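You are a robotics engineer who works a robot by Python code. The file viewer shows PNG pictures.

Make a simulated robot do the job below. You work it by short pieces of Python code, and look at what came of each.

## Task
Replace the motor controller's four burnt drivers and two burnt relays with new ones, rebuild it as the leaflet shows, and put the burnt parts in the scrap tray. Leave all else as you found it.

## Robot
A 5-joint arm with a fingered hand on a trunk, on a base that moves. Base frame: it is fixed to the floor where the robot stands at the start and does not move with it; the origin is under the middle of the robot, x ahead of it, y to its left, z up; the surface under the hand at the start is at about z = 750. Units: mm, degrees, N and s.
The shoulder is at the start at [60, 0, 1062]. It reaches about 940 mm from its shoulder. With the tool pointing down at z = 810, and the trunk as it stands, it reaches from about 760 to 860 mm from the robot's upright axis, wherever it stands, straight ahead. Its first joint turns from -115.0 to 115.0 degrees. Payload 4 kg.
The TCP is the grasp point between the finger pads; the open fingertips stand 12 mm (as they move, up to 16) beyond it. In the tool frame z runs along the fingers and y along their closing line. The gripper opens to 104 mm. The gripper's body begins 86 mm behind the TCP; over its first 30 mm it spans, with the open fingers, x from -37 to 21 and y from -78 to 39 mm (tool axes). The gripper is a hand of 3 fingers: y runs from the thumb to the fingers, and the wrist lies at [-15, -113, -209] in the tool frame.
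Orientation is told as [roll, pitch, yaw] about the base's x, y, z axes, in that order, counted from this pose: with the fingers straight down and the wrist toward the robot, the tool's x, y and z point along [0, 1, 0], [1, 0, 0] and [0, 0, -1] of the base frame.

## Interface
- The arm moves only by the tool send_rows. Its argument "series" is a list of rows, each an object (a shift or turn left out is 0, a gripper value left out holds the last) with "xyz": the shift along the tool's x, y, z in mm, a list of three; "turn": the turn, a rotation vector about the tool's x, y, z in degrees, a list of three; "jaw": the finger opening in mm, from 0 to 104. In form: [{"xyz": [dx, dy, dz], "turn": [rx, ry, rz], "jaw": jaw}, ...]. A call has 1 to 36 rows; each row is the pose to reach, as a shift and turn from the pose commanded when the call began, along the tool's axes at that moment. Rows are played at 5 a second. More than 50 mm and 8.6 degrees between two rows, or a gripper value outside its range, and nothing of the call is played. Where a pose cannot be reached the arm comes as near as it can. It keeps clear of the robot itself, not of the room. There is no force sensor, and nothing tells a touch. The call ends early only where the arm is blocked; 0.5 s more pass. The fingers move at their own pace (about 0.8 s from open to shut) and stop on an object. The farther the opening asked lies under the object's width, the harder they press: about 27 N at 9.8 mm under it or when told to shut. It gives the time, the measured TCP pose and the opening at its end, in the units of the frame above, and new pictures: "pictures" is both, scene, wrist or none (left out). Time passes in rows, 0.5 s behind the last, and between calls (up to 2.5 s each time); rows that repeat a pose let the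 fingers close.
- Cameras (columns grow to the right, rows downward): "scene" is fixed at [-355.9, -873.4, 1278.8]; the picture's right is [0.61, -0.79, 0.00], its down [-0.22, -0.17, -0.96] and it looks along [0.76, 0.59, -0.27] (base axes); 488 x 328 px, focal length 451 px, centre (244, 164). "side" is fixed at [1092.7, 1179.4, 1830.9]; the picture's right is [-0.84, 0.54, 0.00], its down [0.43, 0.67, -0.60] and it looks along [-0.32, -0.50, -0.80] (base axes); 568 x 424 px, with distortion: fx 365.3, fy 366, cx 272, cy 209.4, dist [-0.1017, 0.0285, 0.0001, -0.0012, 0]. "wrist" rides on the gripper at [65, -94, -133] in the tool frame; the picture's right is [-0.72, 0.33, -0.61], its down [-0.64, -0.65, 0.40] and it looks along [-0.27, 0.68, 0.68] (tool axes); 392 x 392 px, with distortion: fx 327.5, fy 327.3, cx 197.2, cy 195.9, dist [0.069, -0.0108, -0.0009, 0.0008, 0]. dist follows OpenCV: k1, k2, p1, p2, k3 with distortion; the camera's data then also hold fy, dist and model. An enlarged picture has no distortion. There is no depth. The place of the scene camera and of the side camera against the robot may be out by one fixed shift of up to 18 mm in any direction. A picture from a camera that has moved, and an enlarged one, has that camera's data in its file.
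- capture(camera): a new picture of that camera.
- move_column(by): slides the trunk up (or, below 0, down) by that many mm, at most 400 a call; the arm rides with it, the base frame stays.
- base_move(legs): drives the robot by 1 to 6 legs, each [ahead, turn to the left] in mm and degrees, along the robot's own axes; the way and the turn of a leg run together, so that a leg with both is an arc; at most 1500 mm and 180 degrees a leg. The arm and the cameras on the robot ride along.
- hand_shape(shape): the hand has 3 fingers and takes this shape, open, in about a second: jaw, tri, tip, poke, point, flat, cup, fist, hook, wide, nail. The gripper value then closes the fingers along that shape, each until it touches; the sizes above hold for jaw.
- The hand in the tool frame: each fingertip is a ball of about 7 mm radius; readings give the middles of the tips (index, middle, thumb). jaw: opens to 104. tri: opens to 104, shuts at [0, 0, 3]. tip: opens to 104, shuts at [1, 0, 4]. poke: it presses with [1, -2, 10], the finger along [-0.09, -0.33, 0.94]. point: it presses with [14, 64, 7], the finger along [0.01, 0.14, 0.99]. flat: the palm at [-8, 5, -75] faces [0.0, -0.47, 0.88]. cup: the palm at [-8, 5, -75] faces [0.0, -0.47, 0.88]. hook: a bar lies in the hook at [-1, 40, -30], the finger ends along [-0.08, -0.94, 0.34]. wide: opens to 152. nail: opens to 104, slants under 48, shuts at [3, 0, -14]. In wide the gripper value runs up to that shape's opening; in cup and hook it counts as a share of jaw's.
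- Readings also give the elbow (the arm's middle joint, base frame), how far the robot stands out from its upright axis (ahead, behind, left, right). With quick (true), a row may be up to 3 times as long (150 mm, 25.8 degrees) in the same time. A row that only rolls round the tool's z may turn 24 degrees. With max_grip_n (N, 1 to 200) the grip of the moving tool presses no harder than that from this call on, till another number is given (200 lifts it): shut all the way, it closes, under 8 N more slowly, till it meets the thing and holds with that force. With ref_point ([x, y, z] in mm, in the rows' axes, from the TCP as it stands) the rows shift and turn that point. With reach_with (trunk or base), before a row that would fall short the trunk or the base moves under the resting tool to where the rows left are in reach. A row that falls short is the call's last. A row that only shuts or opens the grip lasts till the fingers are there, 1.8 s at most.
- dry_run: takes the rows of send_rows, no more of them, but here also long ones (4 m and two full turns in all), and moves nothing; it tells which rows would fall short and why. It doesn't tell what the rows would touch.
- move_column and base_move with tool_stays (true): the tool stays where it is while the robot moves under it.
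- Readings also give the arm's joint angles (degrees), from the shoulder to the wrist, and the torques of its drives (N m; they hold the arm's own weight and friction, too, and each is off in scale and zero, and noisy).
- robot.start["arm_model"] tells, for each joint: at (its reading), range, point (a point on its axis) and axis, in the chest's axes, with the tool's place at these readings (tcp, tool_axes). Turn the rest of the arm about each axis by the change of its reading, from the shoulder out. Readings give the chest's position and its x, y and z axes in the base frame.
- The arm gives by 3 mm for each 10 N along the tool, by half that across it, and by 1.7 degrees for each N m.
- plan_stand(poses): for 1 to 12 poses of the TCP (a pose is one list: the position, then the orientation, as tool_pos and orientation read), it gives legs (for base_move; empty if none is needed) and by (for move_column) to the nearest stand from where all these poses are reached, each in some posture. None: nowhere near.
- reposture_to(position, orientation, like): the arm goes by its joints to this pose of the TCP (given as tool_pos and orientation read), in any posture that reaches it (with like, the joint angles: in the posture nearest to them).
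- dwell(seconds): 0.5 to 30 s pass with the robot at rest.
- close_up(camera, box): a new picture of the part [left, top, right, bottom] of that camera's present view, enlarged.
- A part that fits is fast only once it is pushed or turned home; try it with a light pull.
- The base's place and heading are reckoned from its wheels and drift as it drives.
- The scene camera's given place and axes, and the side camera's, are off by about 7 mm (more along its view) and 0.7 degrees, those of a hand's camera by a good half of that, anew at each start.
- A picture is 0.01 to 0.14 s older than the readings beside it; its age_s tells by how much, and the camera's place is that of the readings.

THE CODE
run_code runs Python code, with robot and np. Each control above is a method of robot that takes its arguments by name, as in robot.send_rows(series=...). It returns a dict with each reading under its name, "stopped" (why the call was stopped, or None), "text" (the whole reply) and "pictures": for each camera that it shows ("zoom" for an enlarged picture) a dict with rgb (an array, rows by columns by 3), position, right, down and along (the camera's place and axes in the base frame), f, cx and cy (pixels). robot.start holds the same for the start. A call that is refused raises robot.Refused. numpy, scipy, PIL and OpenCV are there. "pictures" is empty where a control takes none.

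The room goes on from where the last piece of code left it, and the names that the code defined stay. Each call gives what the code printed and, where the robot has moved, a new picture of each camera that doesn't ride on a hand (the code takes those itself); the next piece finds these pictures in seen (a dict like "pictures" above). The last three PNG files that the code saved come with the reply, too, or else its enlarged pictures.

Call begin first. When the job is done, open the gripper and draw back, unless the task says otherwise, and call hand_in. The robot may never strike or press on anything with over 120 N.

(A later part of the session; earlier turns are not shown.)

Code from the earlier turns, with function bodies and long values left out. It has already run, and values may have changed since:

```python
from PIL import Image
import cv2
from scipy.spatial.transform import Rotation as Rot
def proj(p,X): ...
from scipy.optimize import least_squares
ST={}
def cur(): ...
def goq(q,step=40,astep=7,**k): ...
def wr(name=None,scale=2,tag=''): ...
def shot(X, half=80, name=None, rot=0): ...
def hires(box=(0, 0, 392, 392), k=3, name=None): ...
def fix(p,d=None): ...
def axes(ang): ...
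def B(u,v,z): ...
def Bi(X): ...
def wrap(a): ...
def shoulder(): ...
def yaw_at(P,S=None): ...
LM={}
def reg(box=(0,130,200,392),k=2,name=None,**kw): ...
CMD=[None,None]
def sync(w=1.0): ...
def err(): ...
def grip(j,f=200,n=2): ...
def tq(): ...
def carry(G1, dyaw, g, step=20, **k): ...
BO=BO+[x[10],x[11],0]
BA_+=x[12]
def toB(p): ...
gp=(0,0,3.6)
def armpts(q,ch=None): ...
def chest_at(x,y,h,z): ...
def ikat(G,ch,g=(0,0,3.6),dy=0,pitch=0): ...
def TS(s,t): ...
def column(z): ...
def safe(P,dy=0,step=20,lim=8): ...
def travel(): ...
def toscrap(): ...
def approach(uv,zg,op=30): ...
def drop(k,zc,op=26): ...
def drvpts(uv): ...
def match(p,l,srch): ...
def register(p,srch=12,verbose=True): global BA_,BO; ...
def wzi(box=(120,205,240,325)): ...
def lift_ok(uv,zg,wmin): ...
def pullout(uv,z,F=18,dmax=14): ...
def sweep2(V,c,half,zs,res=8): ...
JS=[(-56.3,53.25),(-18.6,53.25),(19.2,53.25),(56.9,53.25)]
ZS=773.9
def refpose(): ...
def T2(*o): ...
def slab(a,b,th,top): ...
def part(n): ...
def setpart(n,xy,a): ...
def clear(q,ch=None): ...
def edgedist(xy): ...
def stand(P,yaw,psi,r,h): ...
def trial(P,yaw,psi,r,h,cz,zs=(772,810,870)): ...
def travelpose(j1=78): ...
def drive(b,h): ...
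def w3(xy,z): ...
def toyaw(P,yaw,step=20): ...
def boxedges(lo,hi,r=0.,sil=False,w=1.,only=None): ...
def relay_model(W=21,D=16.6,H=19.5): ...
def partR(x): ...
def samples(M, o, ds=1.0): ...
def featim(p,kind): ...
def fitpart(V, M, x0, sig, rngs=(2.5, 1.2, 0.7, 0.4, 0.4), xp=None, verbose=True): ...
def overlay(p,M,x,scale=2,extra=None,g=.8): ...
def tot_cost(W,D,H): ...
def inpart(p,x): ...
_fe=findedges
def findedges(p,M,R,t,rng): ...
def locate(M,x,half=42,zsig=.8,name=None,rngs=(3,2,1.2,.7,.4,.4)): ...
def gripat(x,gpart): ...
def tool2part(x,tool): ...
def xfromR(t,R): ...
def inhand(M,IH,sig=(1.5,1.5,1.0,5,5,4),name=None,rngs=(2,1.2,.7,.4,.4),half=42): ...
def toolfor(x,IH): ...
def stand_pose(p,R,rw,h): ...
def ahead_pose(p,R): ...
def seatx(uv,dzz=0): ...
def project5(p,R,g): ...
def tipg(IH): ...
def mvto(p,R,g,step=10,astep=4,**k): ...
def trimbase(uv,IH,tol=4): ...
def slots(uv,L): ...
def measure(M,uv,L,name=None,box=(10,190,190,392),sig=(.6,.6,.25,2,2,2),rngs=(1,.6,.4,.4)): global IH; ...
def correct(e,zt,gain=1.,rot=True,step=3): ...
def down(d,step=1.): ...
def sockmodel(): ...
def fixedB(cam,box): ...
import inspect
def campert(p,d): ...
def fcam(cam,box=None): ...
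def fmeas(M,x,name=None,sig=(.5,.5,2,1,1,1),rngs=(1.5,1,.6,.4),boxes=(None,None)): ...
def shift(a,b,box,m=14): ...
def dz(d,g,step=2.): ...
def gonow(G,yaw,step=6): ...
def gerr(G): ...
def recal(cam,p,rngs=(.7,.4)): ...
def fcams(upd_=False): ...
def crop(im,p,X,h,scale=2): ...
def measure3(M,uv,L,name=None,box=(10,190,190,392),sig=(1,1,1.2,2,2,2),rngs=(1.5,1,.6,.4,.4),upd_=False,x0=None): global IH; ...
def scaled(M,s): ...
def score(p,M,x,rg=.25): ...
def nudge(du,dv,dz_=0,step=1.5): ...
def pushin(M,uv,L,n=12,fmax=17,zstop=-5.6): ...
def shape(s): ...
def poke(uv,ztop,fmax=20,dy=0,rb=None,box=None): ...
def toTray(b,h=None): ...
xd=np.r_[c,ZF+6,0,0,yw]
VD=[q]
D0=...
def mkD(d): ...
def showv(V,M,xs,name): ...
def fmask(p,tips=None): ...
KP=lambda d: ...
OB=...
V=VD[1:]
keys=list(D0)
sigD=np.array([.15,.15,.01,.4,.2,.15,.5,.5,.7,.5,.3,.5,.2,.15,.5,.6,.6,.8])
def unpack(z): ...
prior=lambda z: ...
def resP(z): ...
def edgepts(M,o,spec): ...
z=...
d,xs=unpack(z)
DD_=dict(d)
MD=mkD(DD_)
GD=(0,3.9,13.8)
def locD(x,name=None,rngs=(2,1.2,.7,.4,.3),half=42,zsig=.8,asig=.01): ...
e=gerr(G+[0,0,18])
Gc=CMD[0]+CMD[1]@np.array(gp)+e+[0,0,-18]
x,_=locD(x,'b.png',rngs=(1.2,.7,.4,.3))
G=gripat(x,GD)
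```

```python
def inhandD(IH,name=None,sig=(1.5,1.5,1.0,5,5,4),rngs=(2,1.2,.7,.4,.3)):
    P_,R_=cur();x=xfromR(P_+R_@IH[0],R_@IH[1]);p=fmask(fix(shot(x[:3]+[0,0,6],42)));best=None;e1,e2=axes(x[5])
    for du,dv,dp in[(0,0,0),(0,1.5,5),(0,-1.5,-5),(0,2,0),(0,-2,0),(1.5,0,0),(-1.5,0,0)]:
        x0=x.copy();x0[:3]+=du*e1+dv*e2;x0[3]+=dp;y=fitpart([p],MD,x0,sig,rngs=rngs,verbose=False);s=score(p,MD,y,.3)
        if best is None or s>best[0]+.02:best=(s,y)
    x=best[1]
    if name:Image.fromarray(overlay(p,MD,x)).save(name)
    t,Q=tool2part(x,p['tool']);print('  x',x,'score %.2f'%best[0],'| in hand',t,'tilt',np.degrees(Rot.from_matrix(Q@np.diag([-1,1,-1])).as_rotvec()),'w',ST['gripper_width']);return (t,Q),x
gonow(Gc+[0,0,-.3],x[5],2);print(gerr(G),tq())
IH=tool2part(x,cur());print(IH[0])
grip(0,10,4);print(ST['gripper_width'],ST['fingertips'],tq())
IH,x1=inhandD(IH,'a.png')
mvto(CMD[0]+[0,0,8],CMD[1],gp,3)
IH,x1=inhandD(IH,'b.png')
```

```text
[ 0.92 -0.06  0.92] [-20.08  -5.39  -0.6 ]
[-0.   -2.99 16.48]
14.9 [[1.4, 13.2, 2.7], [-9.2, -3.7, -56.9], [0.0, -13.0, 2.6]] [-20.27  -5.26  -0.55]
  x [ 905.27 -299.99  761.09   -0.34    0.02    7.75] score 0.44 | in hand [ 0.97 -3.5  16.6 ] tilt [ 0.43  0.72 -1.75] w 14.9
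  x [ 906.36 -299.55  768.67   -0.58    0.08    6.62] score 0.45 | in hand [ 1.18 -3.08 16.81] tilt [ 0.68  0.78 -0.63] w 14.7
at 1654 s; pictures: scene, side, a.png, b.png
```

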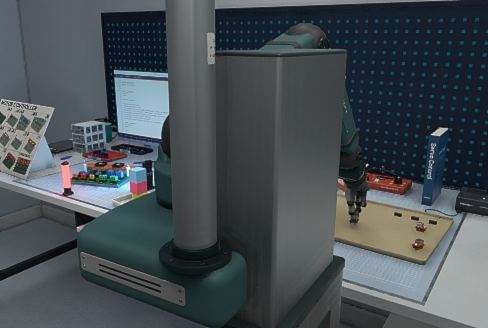

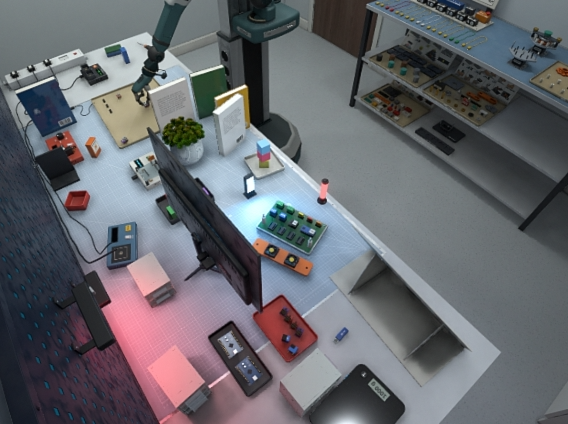

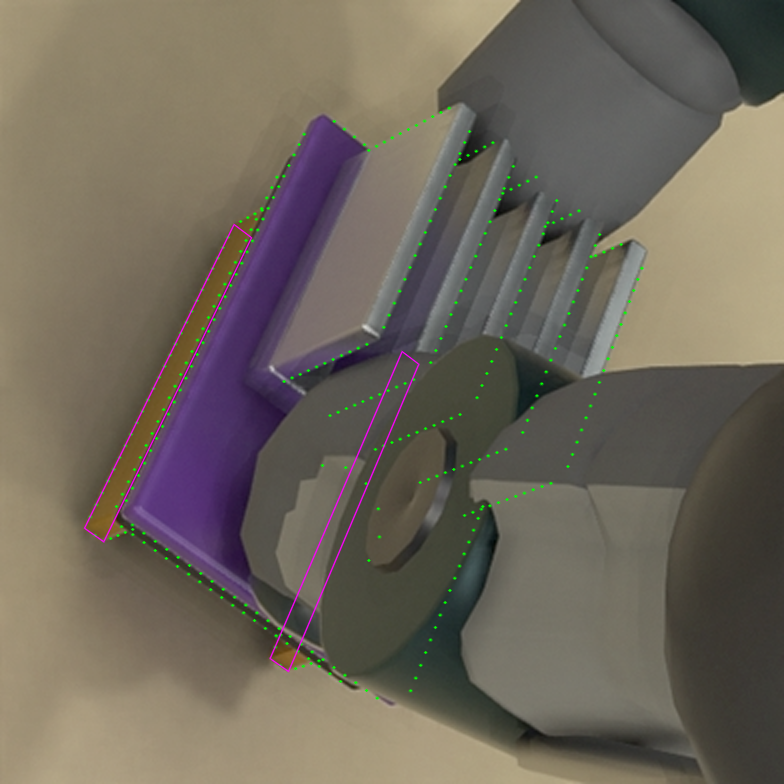

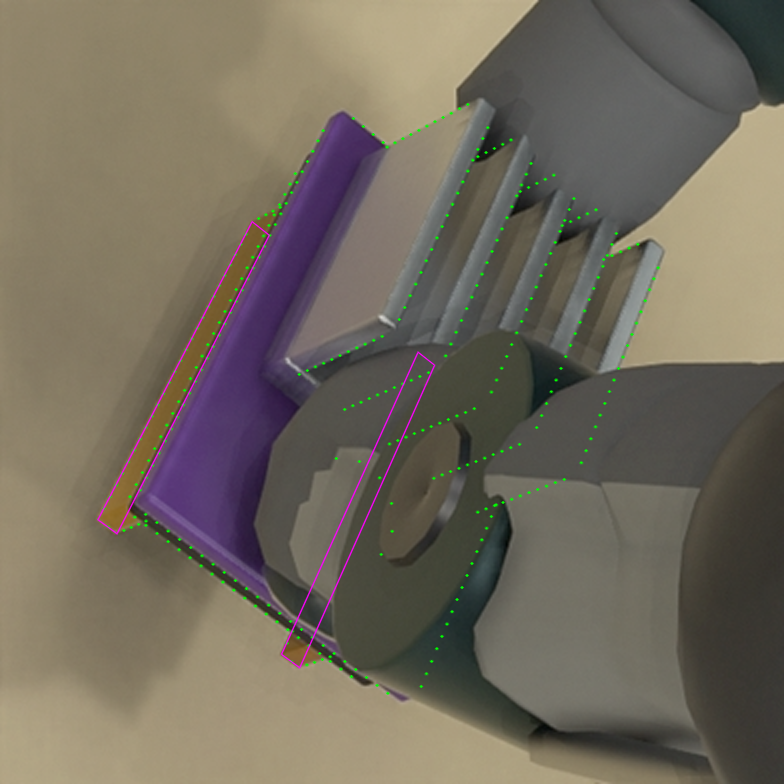

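```python
def toBoard(uv,via=None):
    G=CMD[0]+CMD[1]@np.array(gp);mvto(CMD[0]+[0,0,40],CMD[1],gp,10)
    S=shoulder();d=G[:2]-S[:2];d/=np.linalg.norm(d)
    a=via if via is not None else S[:2]+d*600
    print(safe(w3(a,900),0,20));column(1240);a2=S[:2]+(a-S[:2])/np.linalg.norm(a-S[:2])*540;print(safe(w3(a2,1105),0,25));travelpose(78)
    b=stand_pose(*toolfor(seatx(uv),IH),480,102);print(b,edgedist(b));drive(b,None)
    j1=ST['robot x, y, heading'][2]-yaw_at(B(uv[0]*.5,10,0))
    goq([j1,18,0,117,0,8,0]);goq([j1,25,0,112,0,6,0]);sync();column(1160);print(Bi(cur()[0]),ST['gripper_width'])
    print(safe(B(max(uv[0]*.5,0),20,900),0,25))
    h=reg((0,130,220,392),2,'a.png',srch=25);return h
uv=JS[0];h=toBoard(uv)
```

```text
{}
{}
[122.41 345.9 ] 311.6012459348496
legs [[0.0, -3.240311946843434], [788.9669837364571, 0.0]]
base [119.1, 349.7, 101.6] wanted [122.41 345.9 ] None
[ -29.41   17.86 1010.04] 14.6
{}
reg n=8 err med 0.03 max 0.07 BO [591.85 636.9    0.19] ang 32.21 tilt [-0.   -0.01] TCP [  6.87  26.11 902.01] ori [-0.   -0.01 -9.11]
at 1672 s; pictures: scene, side, a.png
```

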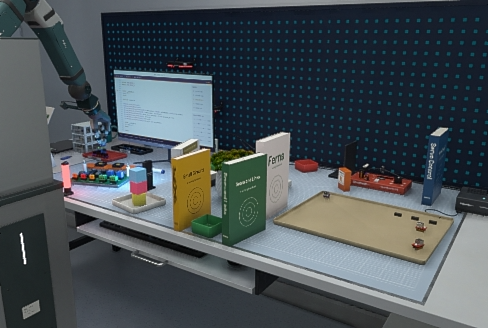

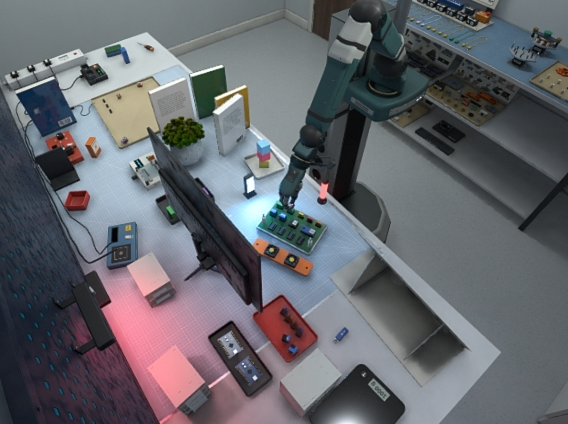

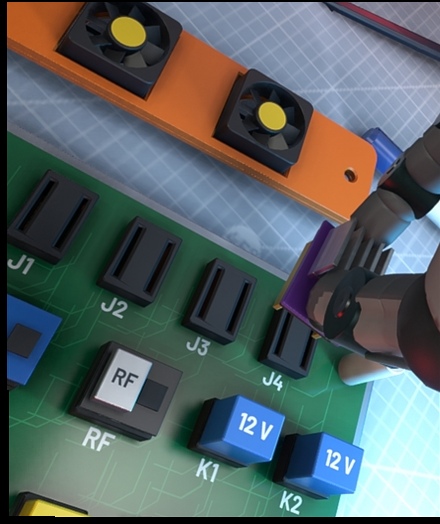

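```python
print(list(LM))
trimbase(uv,IH)
def hover(uv,z=45):
    p_,R_=toolfor(seatx(uv,80),IH);G=p_+R_@np.array(gp);a=np.degrees(np.arctan2(R_[1,1],R_[0,1]))
    print(toyaw(G,a,15));sync();reg((0,150,200,392),2,srch=8)
    mvto(*toolfor(seatx(uv,z),IH),tipg(IH),8)
hover(uv,40)
def wristfit(M,box=(0,170,200,392),rngs=(1.5,1,.6,.4,.3),sig=(1,1,.3,2,2,2)):
    h=register(hires(box,2.2),4,verbose=False);P_,R_=h['tool']
    x=xfromR(P_+R_@IH[0],R_@IH[1]);p=shot(x[:3]+[0,0,2],48);p['tool']=(P_,R_);p=toB(fmask(fix(p)))
    xB=np.r_[Bi(x[:3]),x[3],x[4],90+wrap(x[5]-BA_)]
    return p,fitpart([p],M,xB,sig,rngs=rngs,verbose=False),h
p,xw,h=wristfit(MD);print(h['ok'],xw,score(p,MD,xw,.3))
qs,qd=fcams(True);o=p['position']
for s in np.arange(1.016,.975,-.004):
    x=xw.copy();x[:3]=o+(xw[:3]-o)*s;Ms=scaled(MD,s);print('%.3f'%s,x[:3],'%.2f %.2f'%(score(qs,Ms,x,.4),score(qd,Ms,x,.4)))
def view3(p,qs,qd,M,xB,uv,L,name):
    ex=[np.array([(uv[0]+s*6.9+a,uv[1]+b,ZS) for a,b in[(-2.2,-L),(2.2,-L),(2.2,L),(-2.2,L)]]) for s in(-1,1)]
    a=overlay(p,M,xB,extra=ex,g=.6);b=crop(overlay(qs,M,xB,4,extra=ex,g=.6),qs,xB[:3],196,4);c=crop(overlay(qd,M,xB,4,extra=ex,g=.6),qd,xB[:3],196,4)
    Image.fromarray(np.hstack([a,np.vstack([b,c])])).save(name)
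view3(p,qs,qd,MD,xw,uv,12.2,'a.png')
```

```text
['5A', '10A', '20A', 'IN', 'OUT', 'CPU', 'RF', 'K1', 'K2', 'J1', 'J2', 'J3', 'J4', 'INs', 'OUTs', 'RFc', 'CPUc']
ahead -9.7
ahead -0.6
{}
reg n=4 err med 0.03 max 0.05 BO [590.58 638.11  -0.27] ang 32.38 tilt [ 0.02 -0.04] TCP [-54.37  55.59 871.17] ori [-0.7   0.05 -0.78]
True [-55.69  52.91 814.18   0.14   0.19  89.18] 0.39008125606979954
   recal scene [0.11 0.02]
   recal side [0.1  0.07]
1.016 [-54.64  54.36 811.83] 0.03 0.11
1.012 [-54.9   54.   812.41] 0.06 0.08
1.008 [-55.16  53.63 813.  ] 0.04 0.10
1.004 [-55.43  53.27 813.59] 0.00 0.07
1.000 [-55.69  52.91 814.18] 0.16 0.09
0.996 [-55.95  52.55 814.76] 0.09 0.11
0.992 [-56.21  52.18 815.35] 0.03 0.06
0.988 [-56.47  51.82 815.94] 0.02 0.09
0.984 [-56.73  51.46 816.53] 0.10 0.13
0.980 [-57.    51.1  817.12] 0.02 0.11
0.976 [-57.26  50.74 817.7 ] 0.02 0.16
at 1676 s; pictures: scene, side, a.png
```

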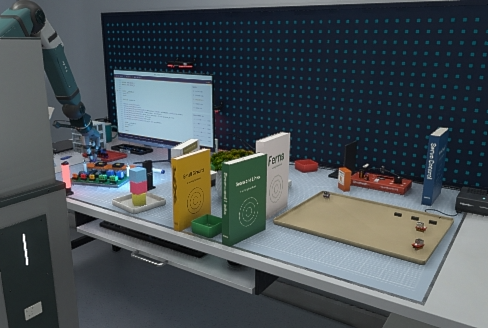

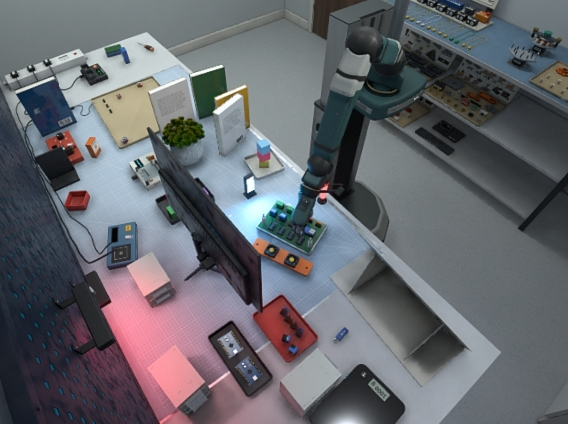

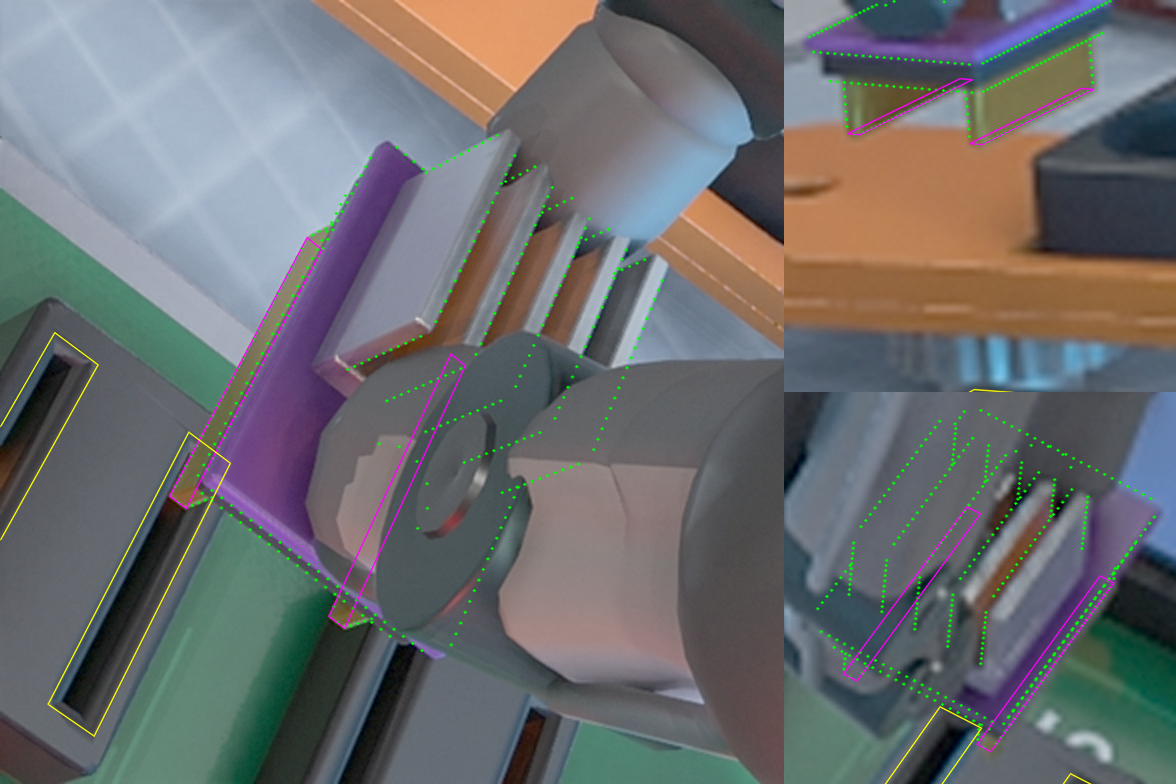

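```python
def measD(uv,name='a.png',joint=True):
    global IH
    p,xB,h=wristfit(MD);qs,qd=fcams()
    if joint: xB=fitpart([p,qs],MD,xB,(.5,.5,.6,1.5,1.5,1.5),rngs=(.6,.4,.3),verbose=False)
    x=np.r_[B(*xB[:3]),xB[3],xB[4],xB[5]-90+BA_];IH=tool2part(x,h['tool'])
    if name:view3(p,qs,qd,MD,xB,uv,12.2,name)
    tip=xB[:3]+partR(xB)@[0,0,-6.];e=np.r_[tip-[uv[0],uv[1],ZS],xB[3],xB[4],xB[5]-90]
    print('  tips',e[:3],'p,r,y',e[3:],'| IH',IH[0],'tq',tq(),'w',ST['gripper_width'],'reg',h['ok'],'sc %.2f'%score(p,MD,xB,.3));return e
e=measD(uv,None);correct(e,12,step=6);e=measD(uv,None);correct(e,3,step=3);e=measD(uv)
```

```text
tips [ 0.65 -0.41 34.19] p,r,y [-0.37  0.15 -1.09] | IH [ 1.08 -3.27 16.86] tq [-17.92  -4.53  -0.6 ] w 14.5 reg True sc 0.39
  tips [ 0.73  0.42 12.71] p,r,y [ 0.17 -0.48  0.25] | IH [ 1.13 -3.22 16.9 ] tq [-18.84  -4.11  -0.6 ] w 14.5 reg True sc 0.36
register: only ['J1', 'J2']
  tips [ 0.96 -0.49  2.92] p,r,y [-0.09 -0.05  1.82] | IH [ 0.69 -3.32 16.61] tq [-18.83  -4.14  -0.56] w 15.4 reg False sc 0.32
at 1679 s; pictures: scene, side, a.png
```

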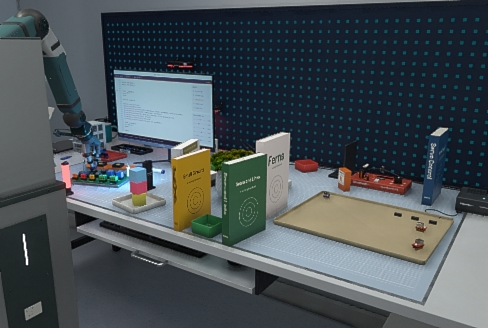

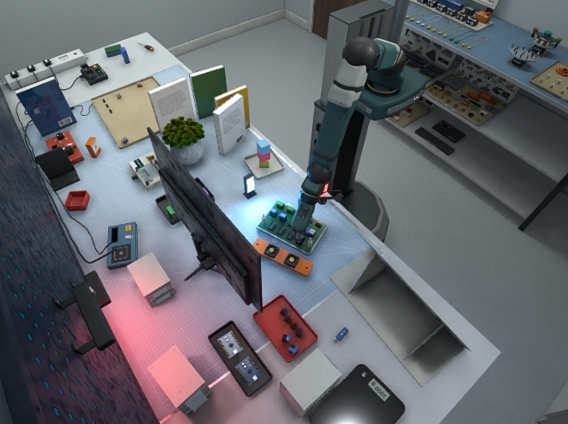

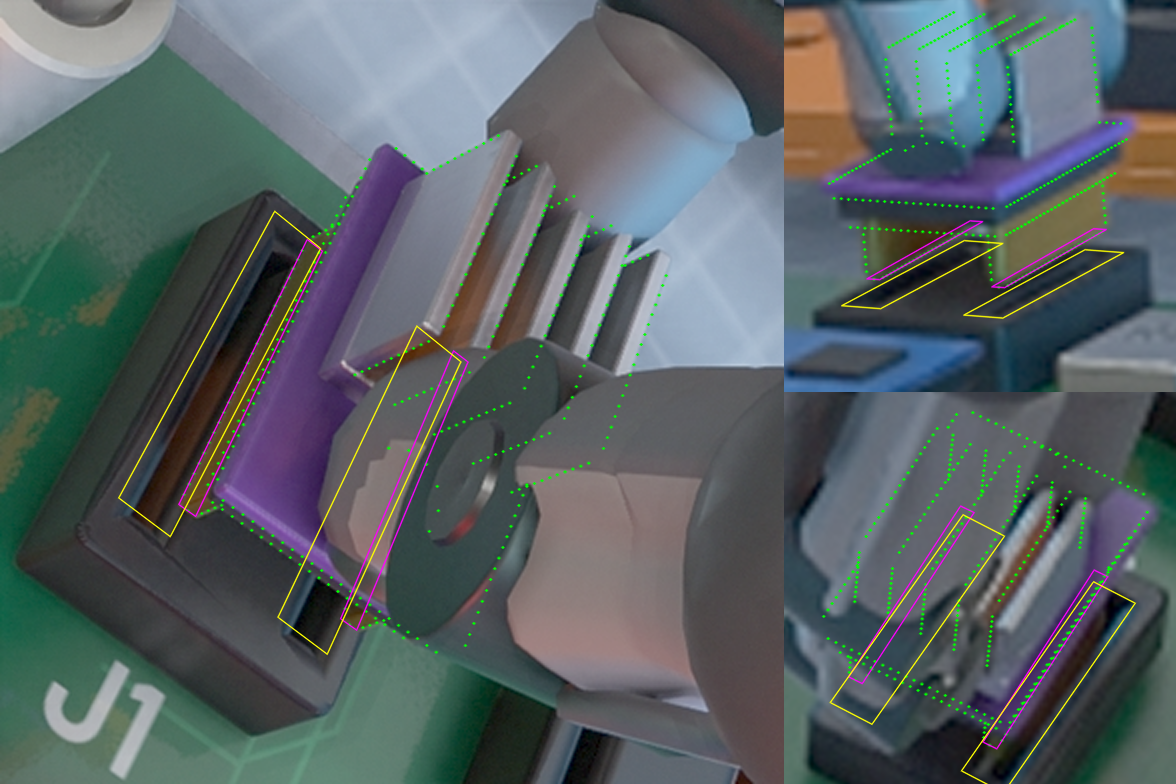

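```python
src=inspect.getsource(register).replace("if len(ob)<3:","if len(ob)<nmin:").replace("verbose=True)","verbose=True,nmin=3)").replace("x[4]/.12,x[5]/.12]","x[4]/.12,x[5]/.12,(ba+x[2]-ba0)/(.3 if len(ob)<3 else 30)]").replace("sol.fun[:-3]","sol.fun[:-4]").replace("bz0=BO[2]","bz0=BO[2];ba0=BA_")
exec(src)
def wristfit(M,box=(0,170,200,392),rngs=(1.5,1,.6,.4,.3),sig=(1,1,.3,2,2,2)):
    h=register(hires(box,2.2),4,verbose=False,nmin=2);P_,R_=h['tool']
    x=xfromR(P_+R_@IH[0],R_@IH[1]);p=shot(x[:3]+[0,0,2],48);p['tool']=(P_,R_);p=toB(fmask(fix(p)))
    xB=np.r_[Bi(x[:3]),x[3],x[4],90+wrap(x[5]-BA_)]
    return p,fitpart([p],M,xB,sig,rngs=rngs,verbose=False),h
e=measD(uv);print(BO,BA_)
```

```text
tips [0.34 0.38 3.21] p,r,y [-0.31 -0.12  1.62] | IH [ 0.63 -3.3  16.74] tq [-18.83  -4.14  -0.56] w 15.4 reg True sc 0.33
[591.65 636.97  -1.72] 32.36729681993579
at 1679 s; pictures: a.png
```

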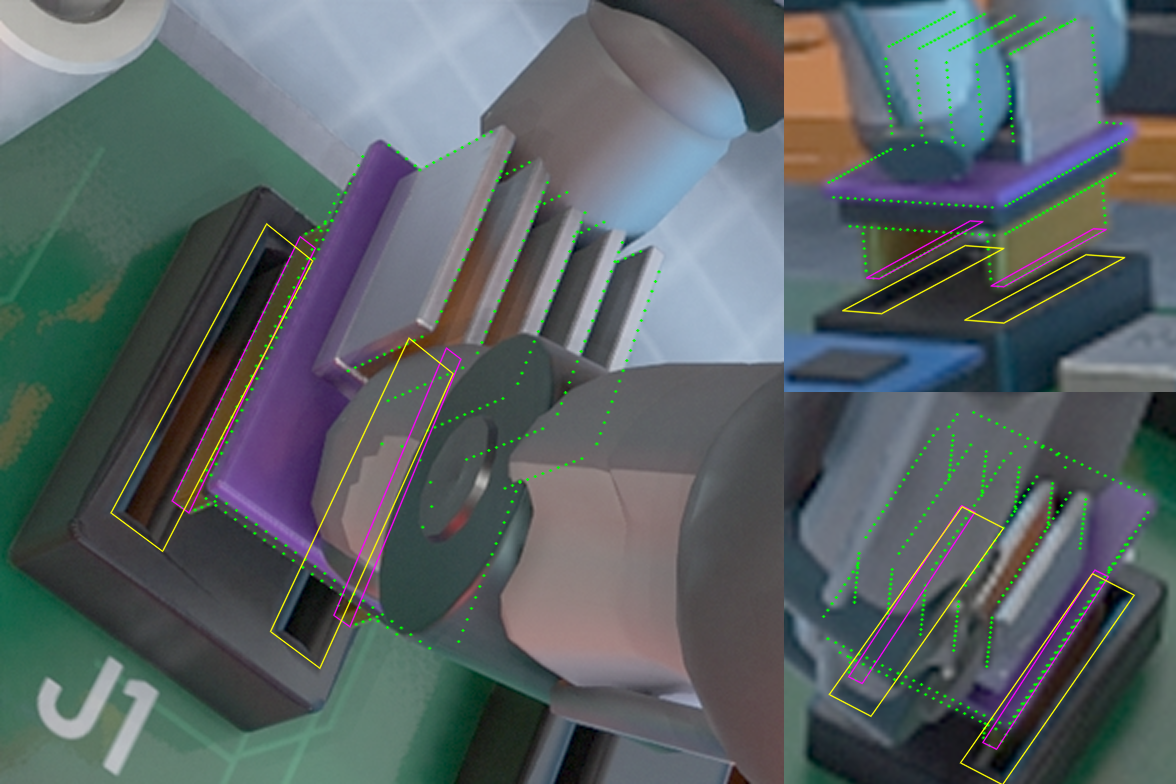

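```python
e[0]+=.15;correct(e,1.5);e=measD(uv,None);t0=tq()
if max(abs(e[0]),abs(e[1]))>.55: correct(e,1.3,rot=False);e=measD(uv,None)
for i in range(3):
    down(1.2);print(i,'F %.1f'%((tq()[0]-t0[0])/.6),err(),end='');e=measD(uv)
```

```text
tips [-0.35 -0.28  1.72] p,r,y [0.51 2.39 0.58] | IH [ 1.15 -3.27 16.75] tq [-18.74  -3.93  -0.59] w 15.4 reg True sc 0.40
0 F 2.3 [3.39 0.71 1.19]  tips [-0.35 -0.5   0.66] p,r,y [0.69 2.72 0.54] | IH [ 1.19 -3.05 16.73] tq [-17.35  -3.35  -0.35] w 15.5 reg True sc 0.38
1 F 3.7 [3.42 0.57 1.99]  tips [-0.37 -0.7   0.28] p,r,y [ 1.    1.54 -0.78] | IH [ 1.38 -3.12 16.69] tq [-16.52  -3.59  -0.32] w 15.0 reg True sc 0.37
2 F 3.8 [2.36 0.77 2.79]  tips [-0.35 -0.52 -0.12] p,r,y [ 0.9   0.78 -0.61] | IH [ 1.22 -3.09 16.64] tq [-16.43  -3.08  -0.14] w 15.0 reg True sc 0.32
at 1682 s; pictures: scene, side, a.png
```

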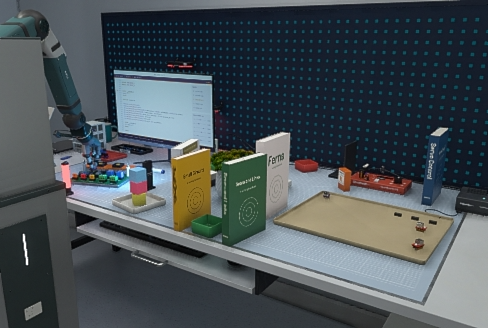

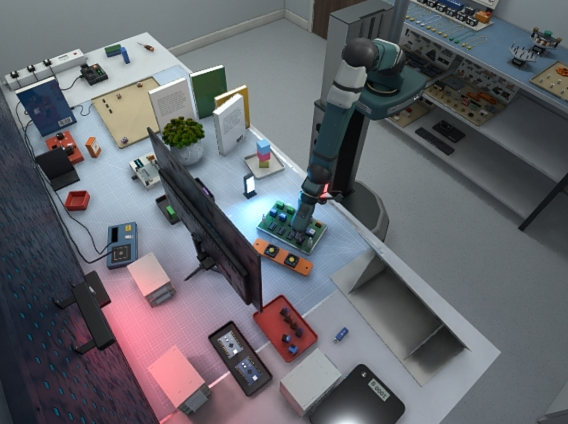

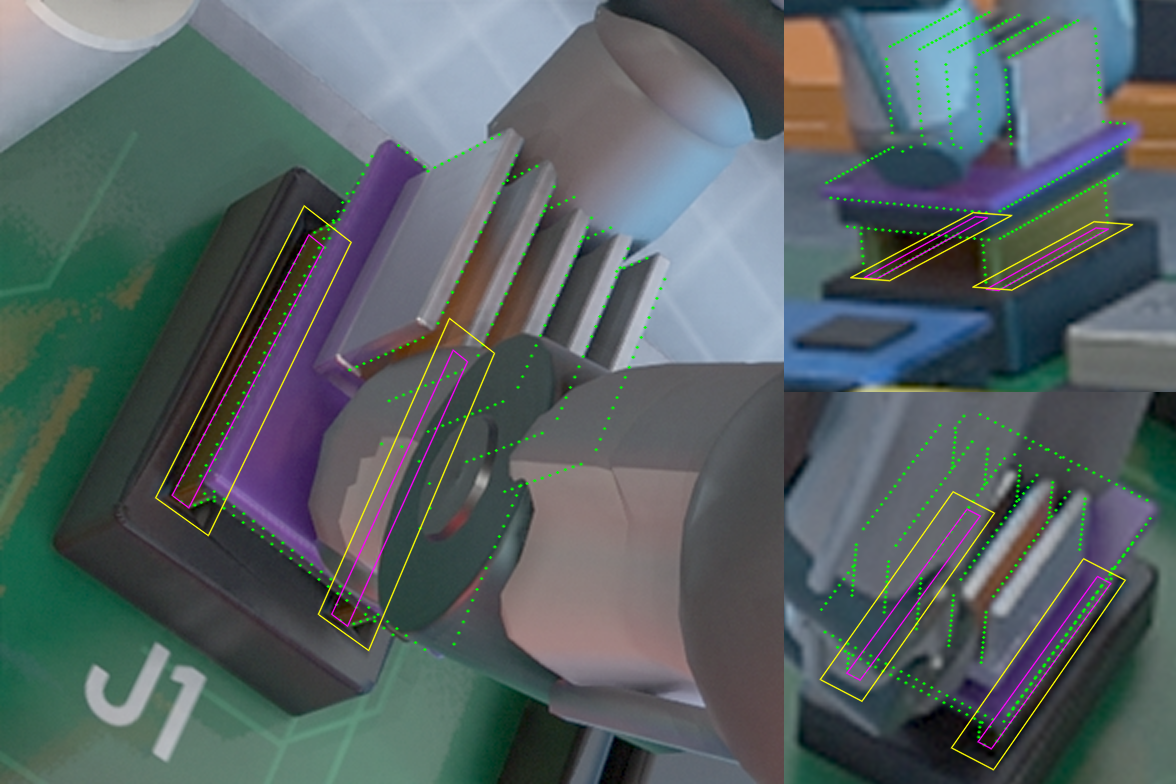

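```python
def pushD(uv,n,fmax=13):
    global e
    for i in range(n):
        du=-np.clip(np.radians(e[4])*22*.7,-.8,.8) if abs(e[4])>1 else 0;dv=np.clip(np.radians(e[3])*22*.7,-.8,.8) if abs(e[3])>1.2 else 0
        nudge(du,dv,-1.);F=(tq()[0]-t0[0])/.6;print(i,'F %.1f'%F,err(),end='');e=measD(uv)
        if F>fmax or abs(e[3])>6 or abs(e[4])>6:break
pushD(uv,6)
```

```text
0 F 4.8 [2.28 0.82 3.59]  tips [-0.29 -0.45 -0.27] p,r,y [ 0.83  0.49 -0.98] | IH [ 1.18 -3.09 16.7 ] tq [-15.84  -3.17  -0.17] w 15.0 reg True sc 0.33
1 F 5.8 [2.9  1.61 3.09]  tips [-0.32 -0.23 -0.89] p,r,y [ 1.06  0.33 -1.38] | IH [ 1.11 -3.04 16.58] tq [-15.25  -2.93  -0.17] w 15.1 reg True sc 0.31
2 F 6.7 [3.82 1.39 2.89]  tips [-0.32  0.11 -2.23] p,r,y [ 1.5   0.92 -1.17] | IH [ 1.23 -2.93 16.66] tq [-14.69  -2.6   -0.08] w 15.0 reg True sc 0.32
3 F 7.6 [3.78 0.89 3.39]  tips [-0.18  0.38 -2.71] p,r,y [ 2.35  0.51 -1.03] | IH [ 1.13 -2.8  16.68] tq [-14.15  -2.51   0.01] w 15.0 reg True sc 0.34
4 F 8.8 [1.43 1.04 4.69]  tips [-0.09  0.58 -3.13] p,r,y [ 2.93 -0.46 -0.63] | IH [ 0.79 -2.81 16.65] tq [-13.44  -2.67  -0.04] w 15.0 reg True sc 0.25
5 F 9.4 [1.86 0.57 5.39]  tips [ 0.15  0.83 -3.68] p,r,y [ 3.56 -0.12 -0.1 ] | IH [ 0.87 -2.86 16.73] tq [-13.1   -2.84  -0.02] w 15.1 reg True sc 0.28
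at 1684 s; pictures: scene, side, a.png
```

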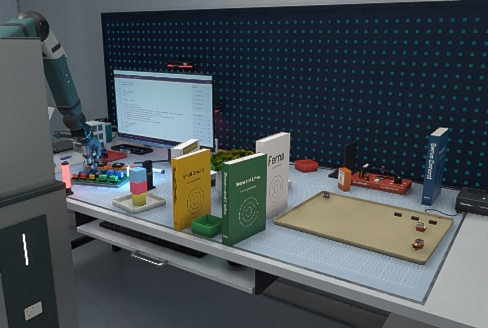

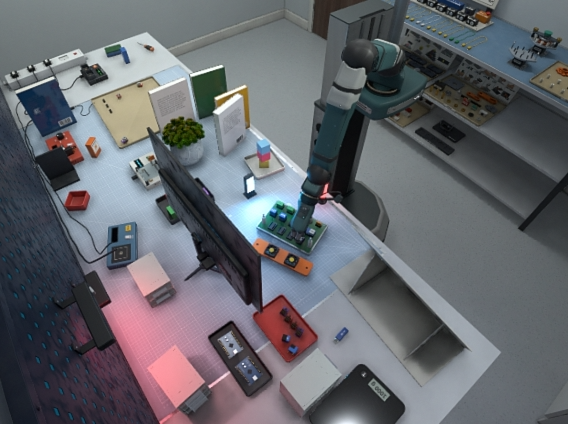

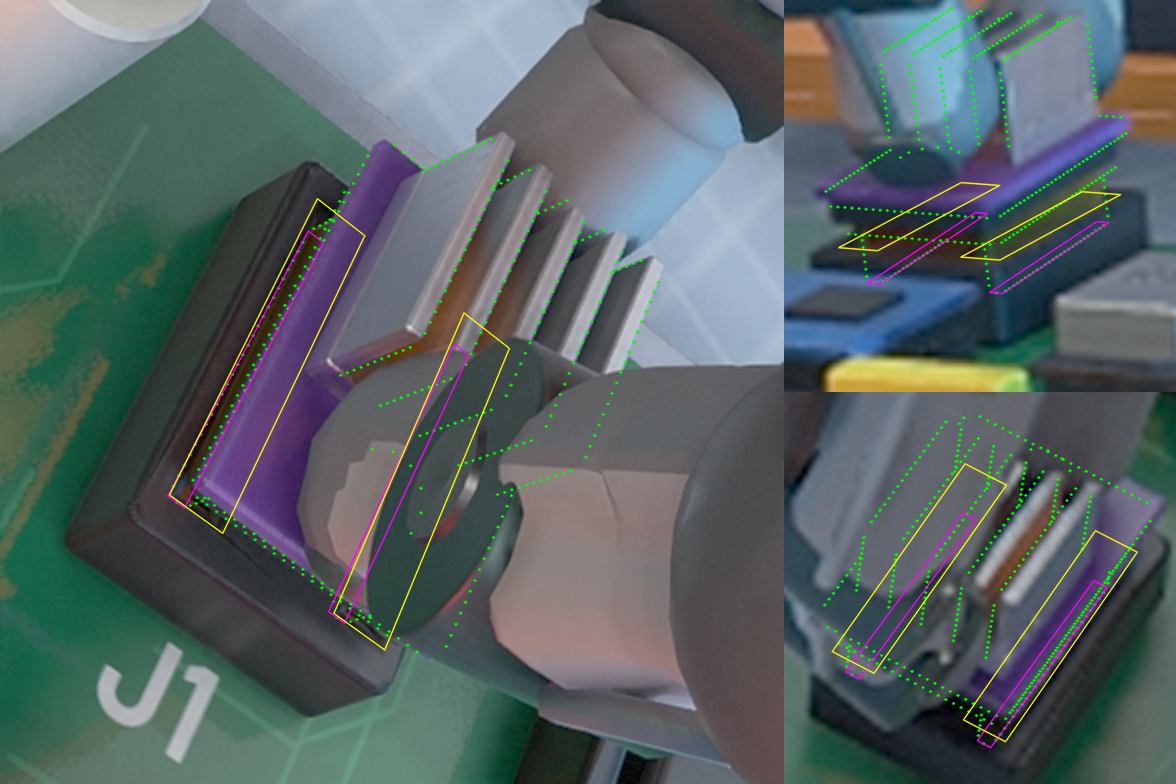

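```python
for i in range(6):
    nudge(0,-.4 if i<2 else 0,-1.);F=(tq()[0]-t0[0])/.6;print(i,'F %.1f'%F,err(),end='');e=measD(uv)
    if F>14 or abs(e[3])>7:break
```

```text
0 F 7.7 [2.32 0.56 3.69]  tips [-0.09  0.97 -6.26] p,r,y [ 3.48  0.09 -0.15] | IH [ 0.92 -3.01 16.76] tq [-14.11  -3.1   -0.22] w 15.1 reg True sc 0.24
1 F 7.4 [2.35 0.82 4.59]  tips [-0.11  1.06 -6.4 ] p,r,y [ 3.76  0.18 -0.15] | IH [ 0.94 -2.86 16.79] tq [-14.28  -2.02   0.05] w 15.1 reg True sc 0.24
2 F 10.7 [2.3  0.74 5.49]  tips [-0.26  0.99 -6.41] p,r,y [ 3.71  0.75 -0.04] | IH [ 0.97 -2.82 16.86] tq [-12.34  -1.99   0.15] w 15.1 reg True sc 0.24
3 F 11.7 [2.66 0.75 6.49]  tips [-0.28  1.06 -6.47] p,r,y [3.82 0.92 0.11] | IH [ 1.27 -2.74 16.91] tq [-11.74  -1.68   0.36] w 15.2 reg True sc 0.26
4 F 13.9 [2.5  0.86 7.39]  tips [-0.38  0.96 -6.44] p,r,y [3.62 1.31 0.11] | IH [ 1.22 -2.78 16.98] tq [-10.42  -1.37   0.33] w 15.2 reg True sc 0.29
5 F 14.4 [2.43 1.14 8.39]  tips [-0.47  1.04 -6.3 ] p,r,y [3.91 1.14 0.34] | IH [ 1.09 -2.94 16.95] tq [-10.09  -1.93   0.17] w 15.2 reg True sc 0.30
at 1686 s; pictures: scene, side, a.png
```

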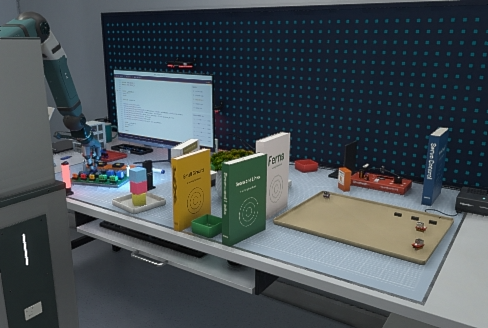

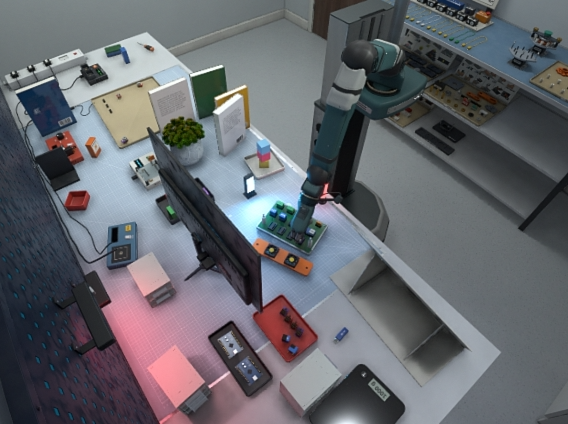

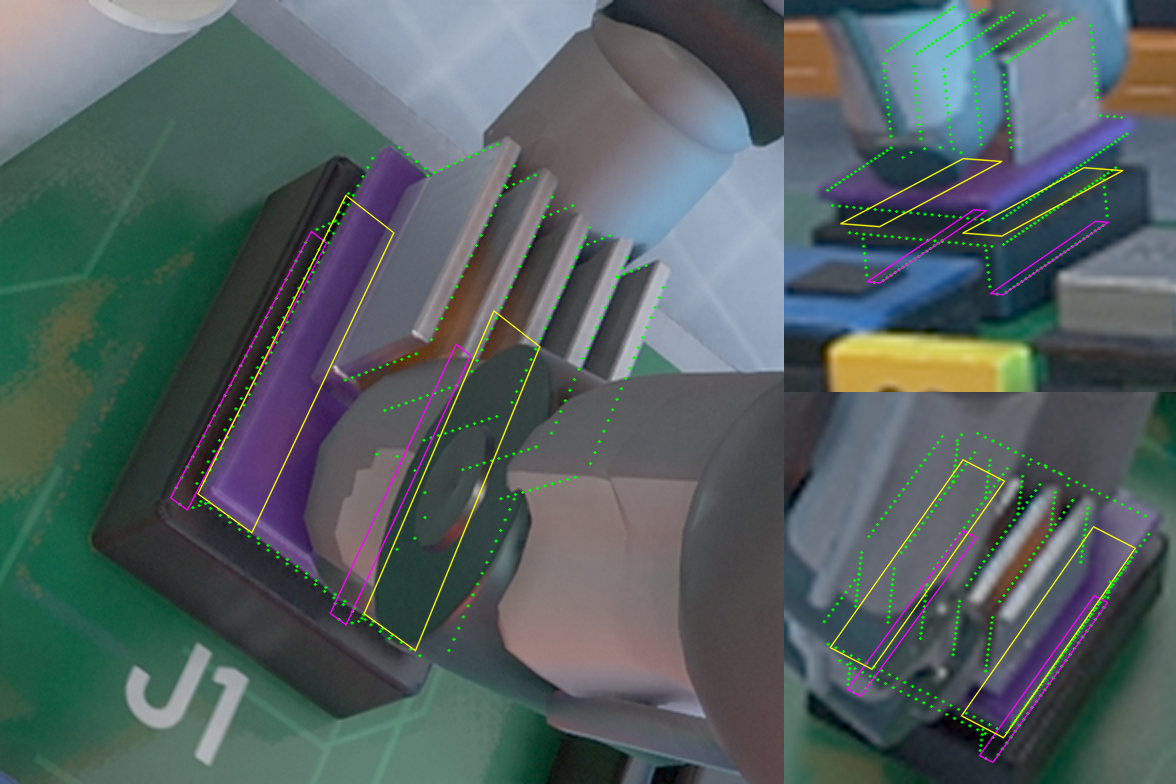

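```python
MDs=dict(MD);MDs['edges']=MD['edges'][:12+5*8+12]
print(len(MD['edges']),[ (round(E[0][2],1),round(E[1][2],1)) for E in MD['edges'][60:68]])
down(-7,2.);print('F %.1f'%((tq()[0]-t0[0])/.6));grip(28,10,3);down(-10,4);down(-40,10);sync()
def seatD(uv,name='a.png',x0=None):
    h=register(hires((0,150,200,392),2.2),4,verbose=False,nmin=2)
    p=shot(B(uv[0],uv[1],ZS+6),42);p['tool']=h['tool'];p=toB(fmask(fix(p)));qs,qd=fcams()
    xB=np.r_[uv,ZS-.37,0,0,90.] if x0 is None else x0
    xB=fitpart([p,qs,qd],MDs,xB,(.4,.6,1,2,2,1),rngs=(1,.6,.4,.3),verbose=False);view3(p,qs,qd,MDs,xB,uv,12.2,name)
    print('  seat',xB-np.r_[uv,ZS,0,0,90],'sc %.2f %.2f %.2f'%tuple(score(q,MDs,xB,.4) for q in(p,qs,qd)));return xB
carry(B(uv[0]+25,uv[1]-20,835),0,gp,10);xs_=seatD(uv)
```

```text
84 [(np.float64(7.7), np.float64(7.7)), (np.float64(7.7), np.float64(7.7)), (np.float64(7.7), np.float64(7.7)), (np.float64(7.7), np.float64(7.7)), (np.float64(-5.9), np.float64(-5.9)), (np.float64(-5.9), np.float64(-5.9)), (np.float64(-5.9), np.float64(-5.9)), (np.float64(-5.9), np.float64(-5.9))]
F 2.9
  seat [-0.22 -0.07 -0.13 -0.2   0.06 -0.12] sc 0.82 0.23 0.14
at 1693 s; pictures: scene, side, a.png
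```

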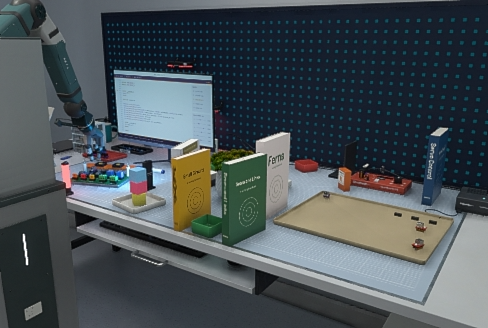

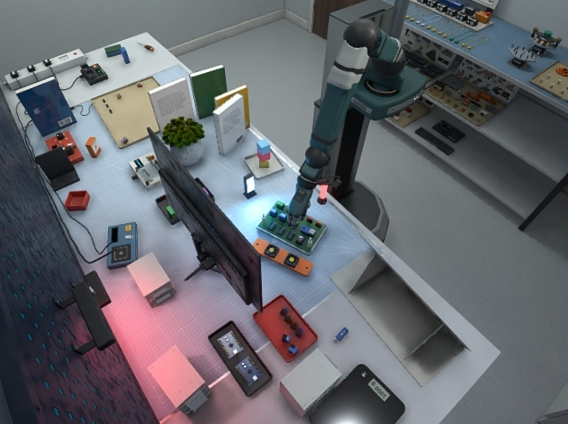

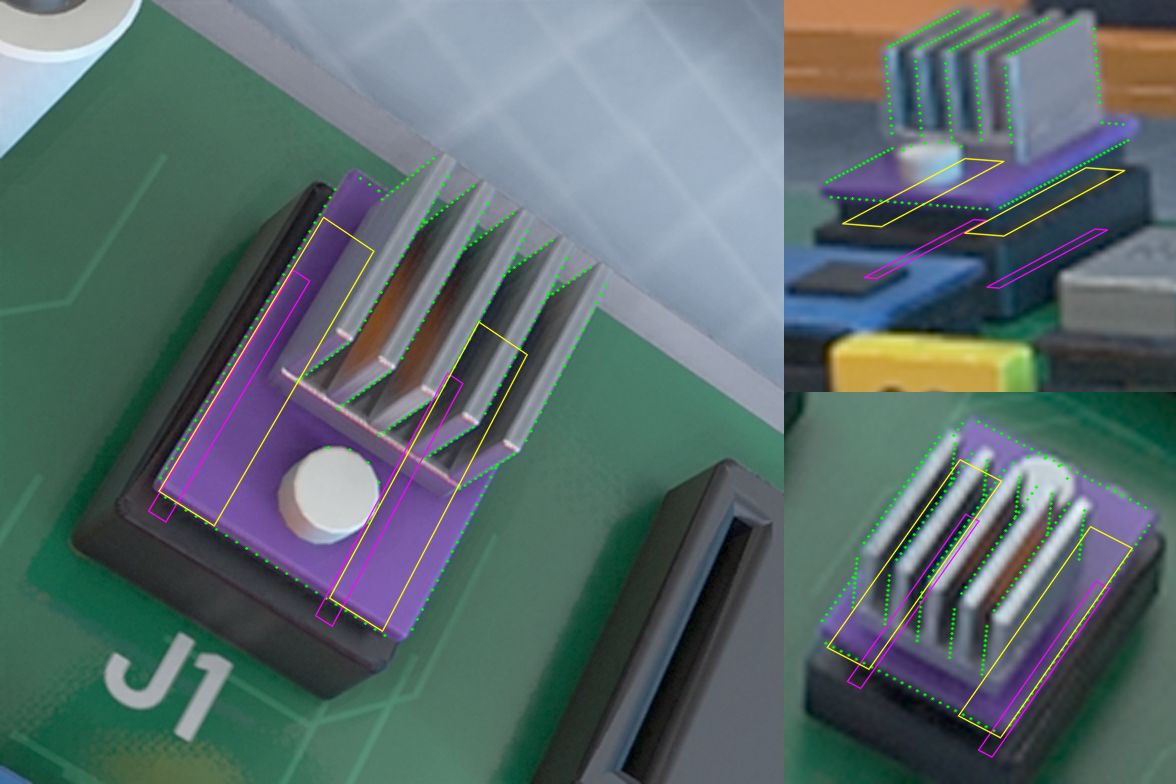

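```python
def rbD(uv):
    qs=fcams()[0];u,v=proj(qs,[uv[0]+7.4,uv[1]+4,ZS+7])[0].astype(int);return (u-22,v-10,u+18,v+16)
carry(B(uv[0]+5,uv[1],850),0,gp,10);shape('poke');sync()
poke((uv[0],uv[1]+2.5),790.3,rb=rbD(uv))
carry(B(uv[0]+25,uv[1]-20,850),0,gp,10);shape('tip');grip(28,10,3);sync();xs_=seatD(uv)
```

```text
F 1.0 [-53.19  54.29 791.59] [0.01 0.01 1.  ]
  F 0.8 [-54.36  55.62 790.49] [0.02 0.03 1.  ]
  F 2.3 [-56.54  54.84 789.68] [0.06 0.04 1.  ]
  F 4.9 [-56.65  55.77 789.08] [ 0.3  -0.01  0.97]
  F 8.3 [-54.36  53.3  790.59] [ 0.37 -0.05  0.96]
  F 11.4 [-56.94  53.63 788.97] [ 0.31 -0.07  0.96]
  F 13.9 [-56.99  53.79 788.97] [0.24 0.24 0.97]
  F 17.5 [-57.    53.21 788.77] [0.33 0.61 0.96]
  F 19.8 [-56.94  53.3  788.76] [0.59 0.38 0.95]
  F 22.5 [-54.49  53.62 790.18] [0.33 0.62 0.95]
  after [0.75 0.41 0.96]
  seat [-0.28  0.29 -0.28 -0.12 -0.34  0.41] sc 0.81 0.36 0.14
at 1712 s; pictures: scene, side, a.png
```

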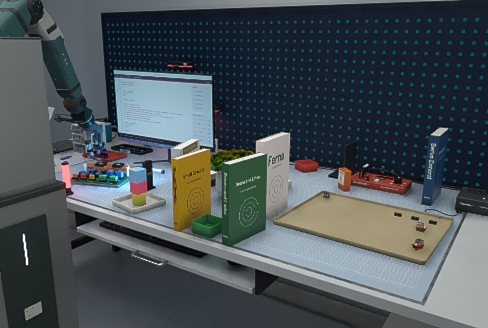

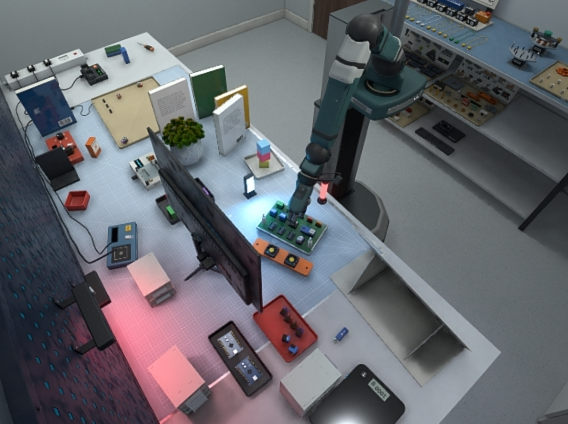

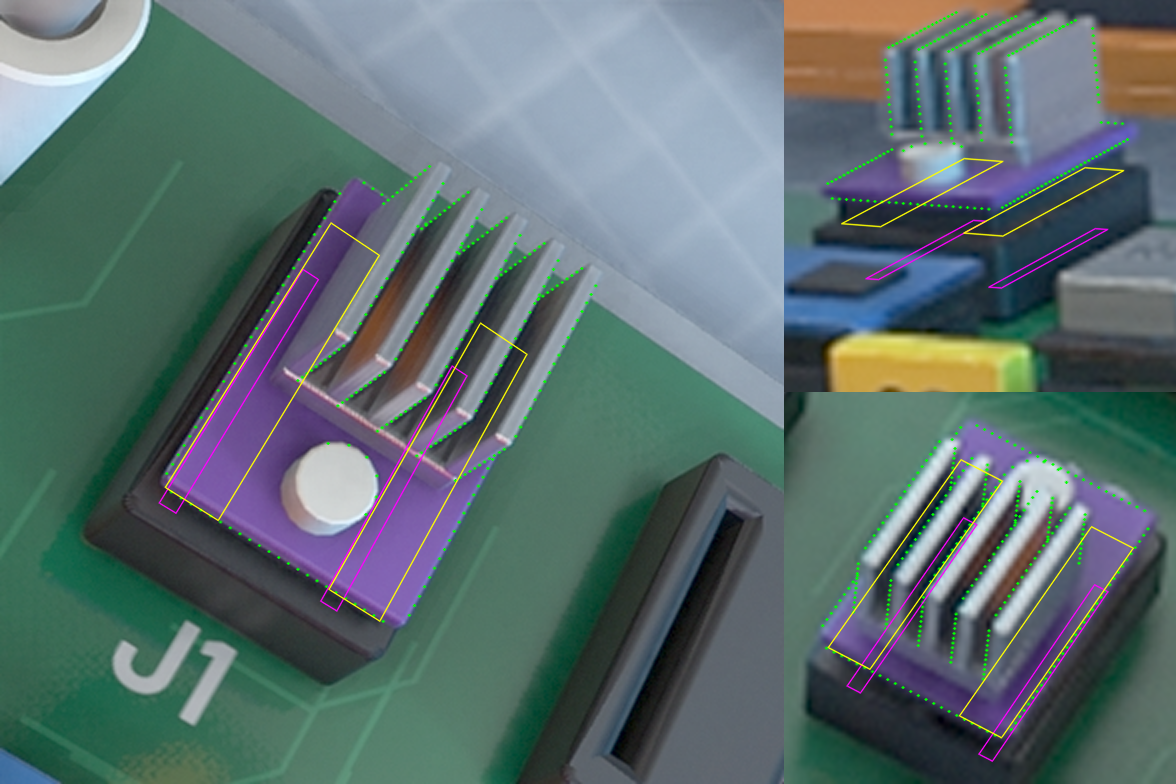

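```python
carry(B(10,10,900),0,gp,20);reg((0,130,220,392),2)
P,yw=part('R1');yw+=2;print(P,yw);b=trial(P,yw,0,640,88,1130,zs=(765,860,1050))
toTray(b,88)
j1=ST['robot x, y, heading'][2]-yaw_at(P);goq([j1,18,0,117,0,8,0]);sync();print(j1,cur()[0])
print(safe(w3(P+[-20,0],1000),0,25));column(1130);print(safe(w3(P+[-10,-15],860),0,20))
p=fix(wr('a.png'));print(proj(p,w3(P,770))*2)
q=fix(shot(w3(P,766),40,'b.png'))
```

```text
reg n=10 err med 0.02 max 0.06 BO [592.79 637.37  -0.99] ang 32.25 tilt [ 0.13 -0.07] TCP [  9.99   9.9  903.99] ori [-0.11  0.09 -8.55]
[ 899.26 -483.69] -11.516933528979326
base [ 267.04 -430.67] 88 edge 341
    765 [99.52 60.59 88.83 -6.42 -0.  ] 0.0 {}
    860 [99.52 48.19 93.6   1.2  -0.  ] 0.0 {}
    1050 [99.52 29.62 90.17 23.21 -0.  ] 0.0 {}
edge 340.6251722796459
legs [[0.0, -1.024063176348534], [-788.5777108287908, 0.0], [0.0, -12.775936823651477]]
base [274.2, -441.8, 88.7] wanted [ 267.04 -430.67] 88
99.23700989132352 [ 798.8 -461.1 1121.4]
{}
{}
[[182.63 549.58]]
at 1728 s; pictures: scene, side, a.png, b.png
```

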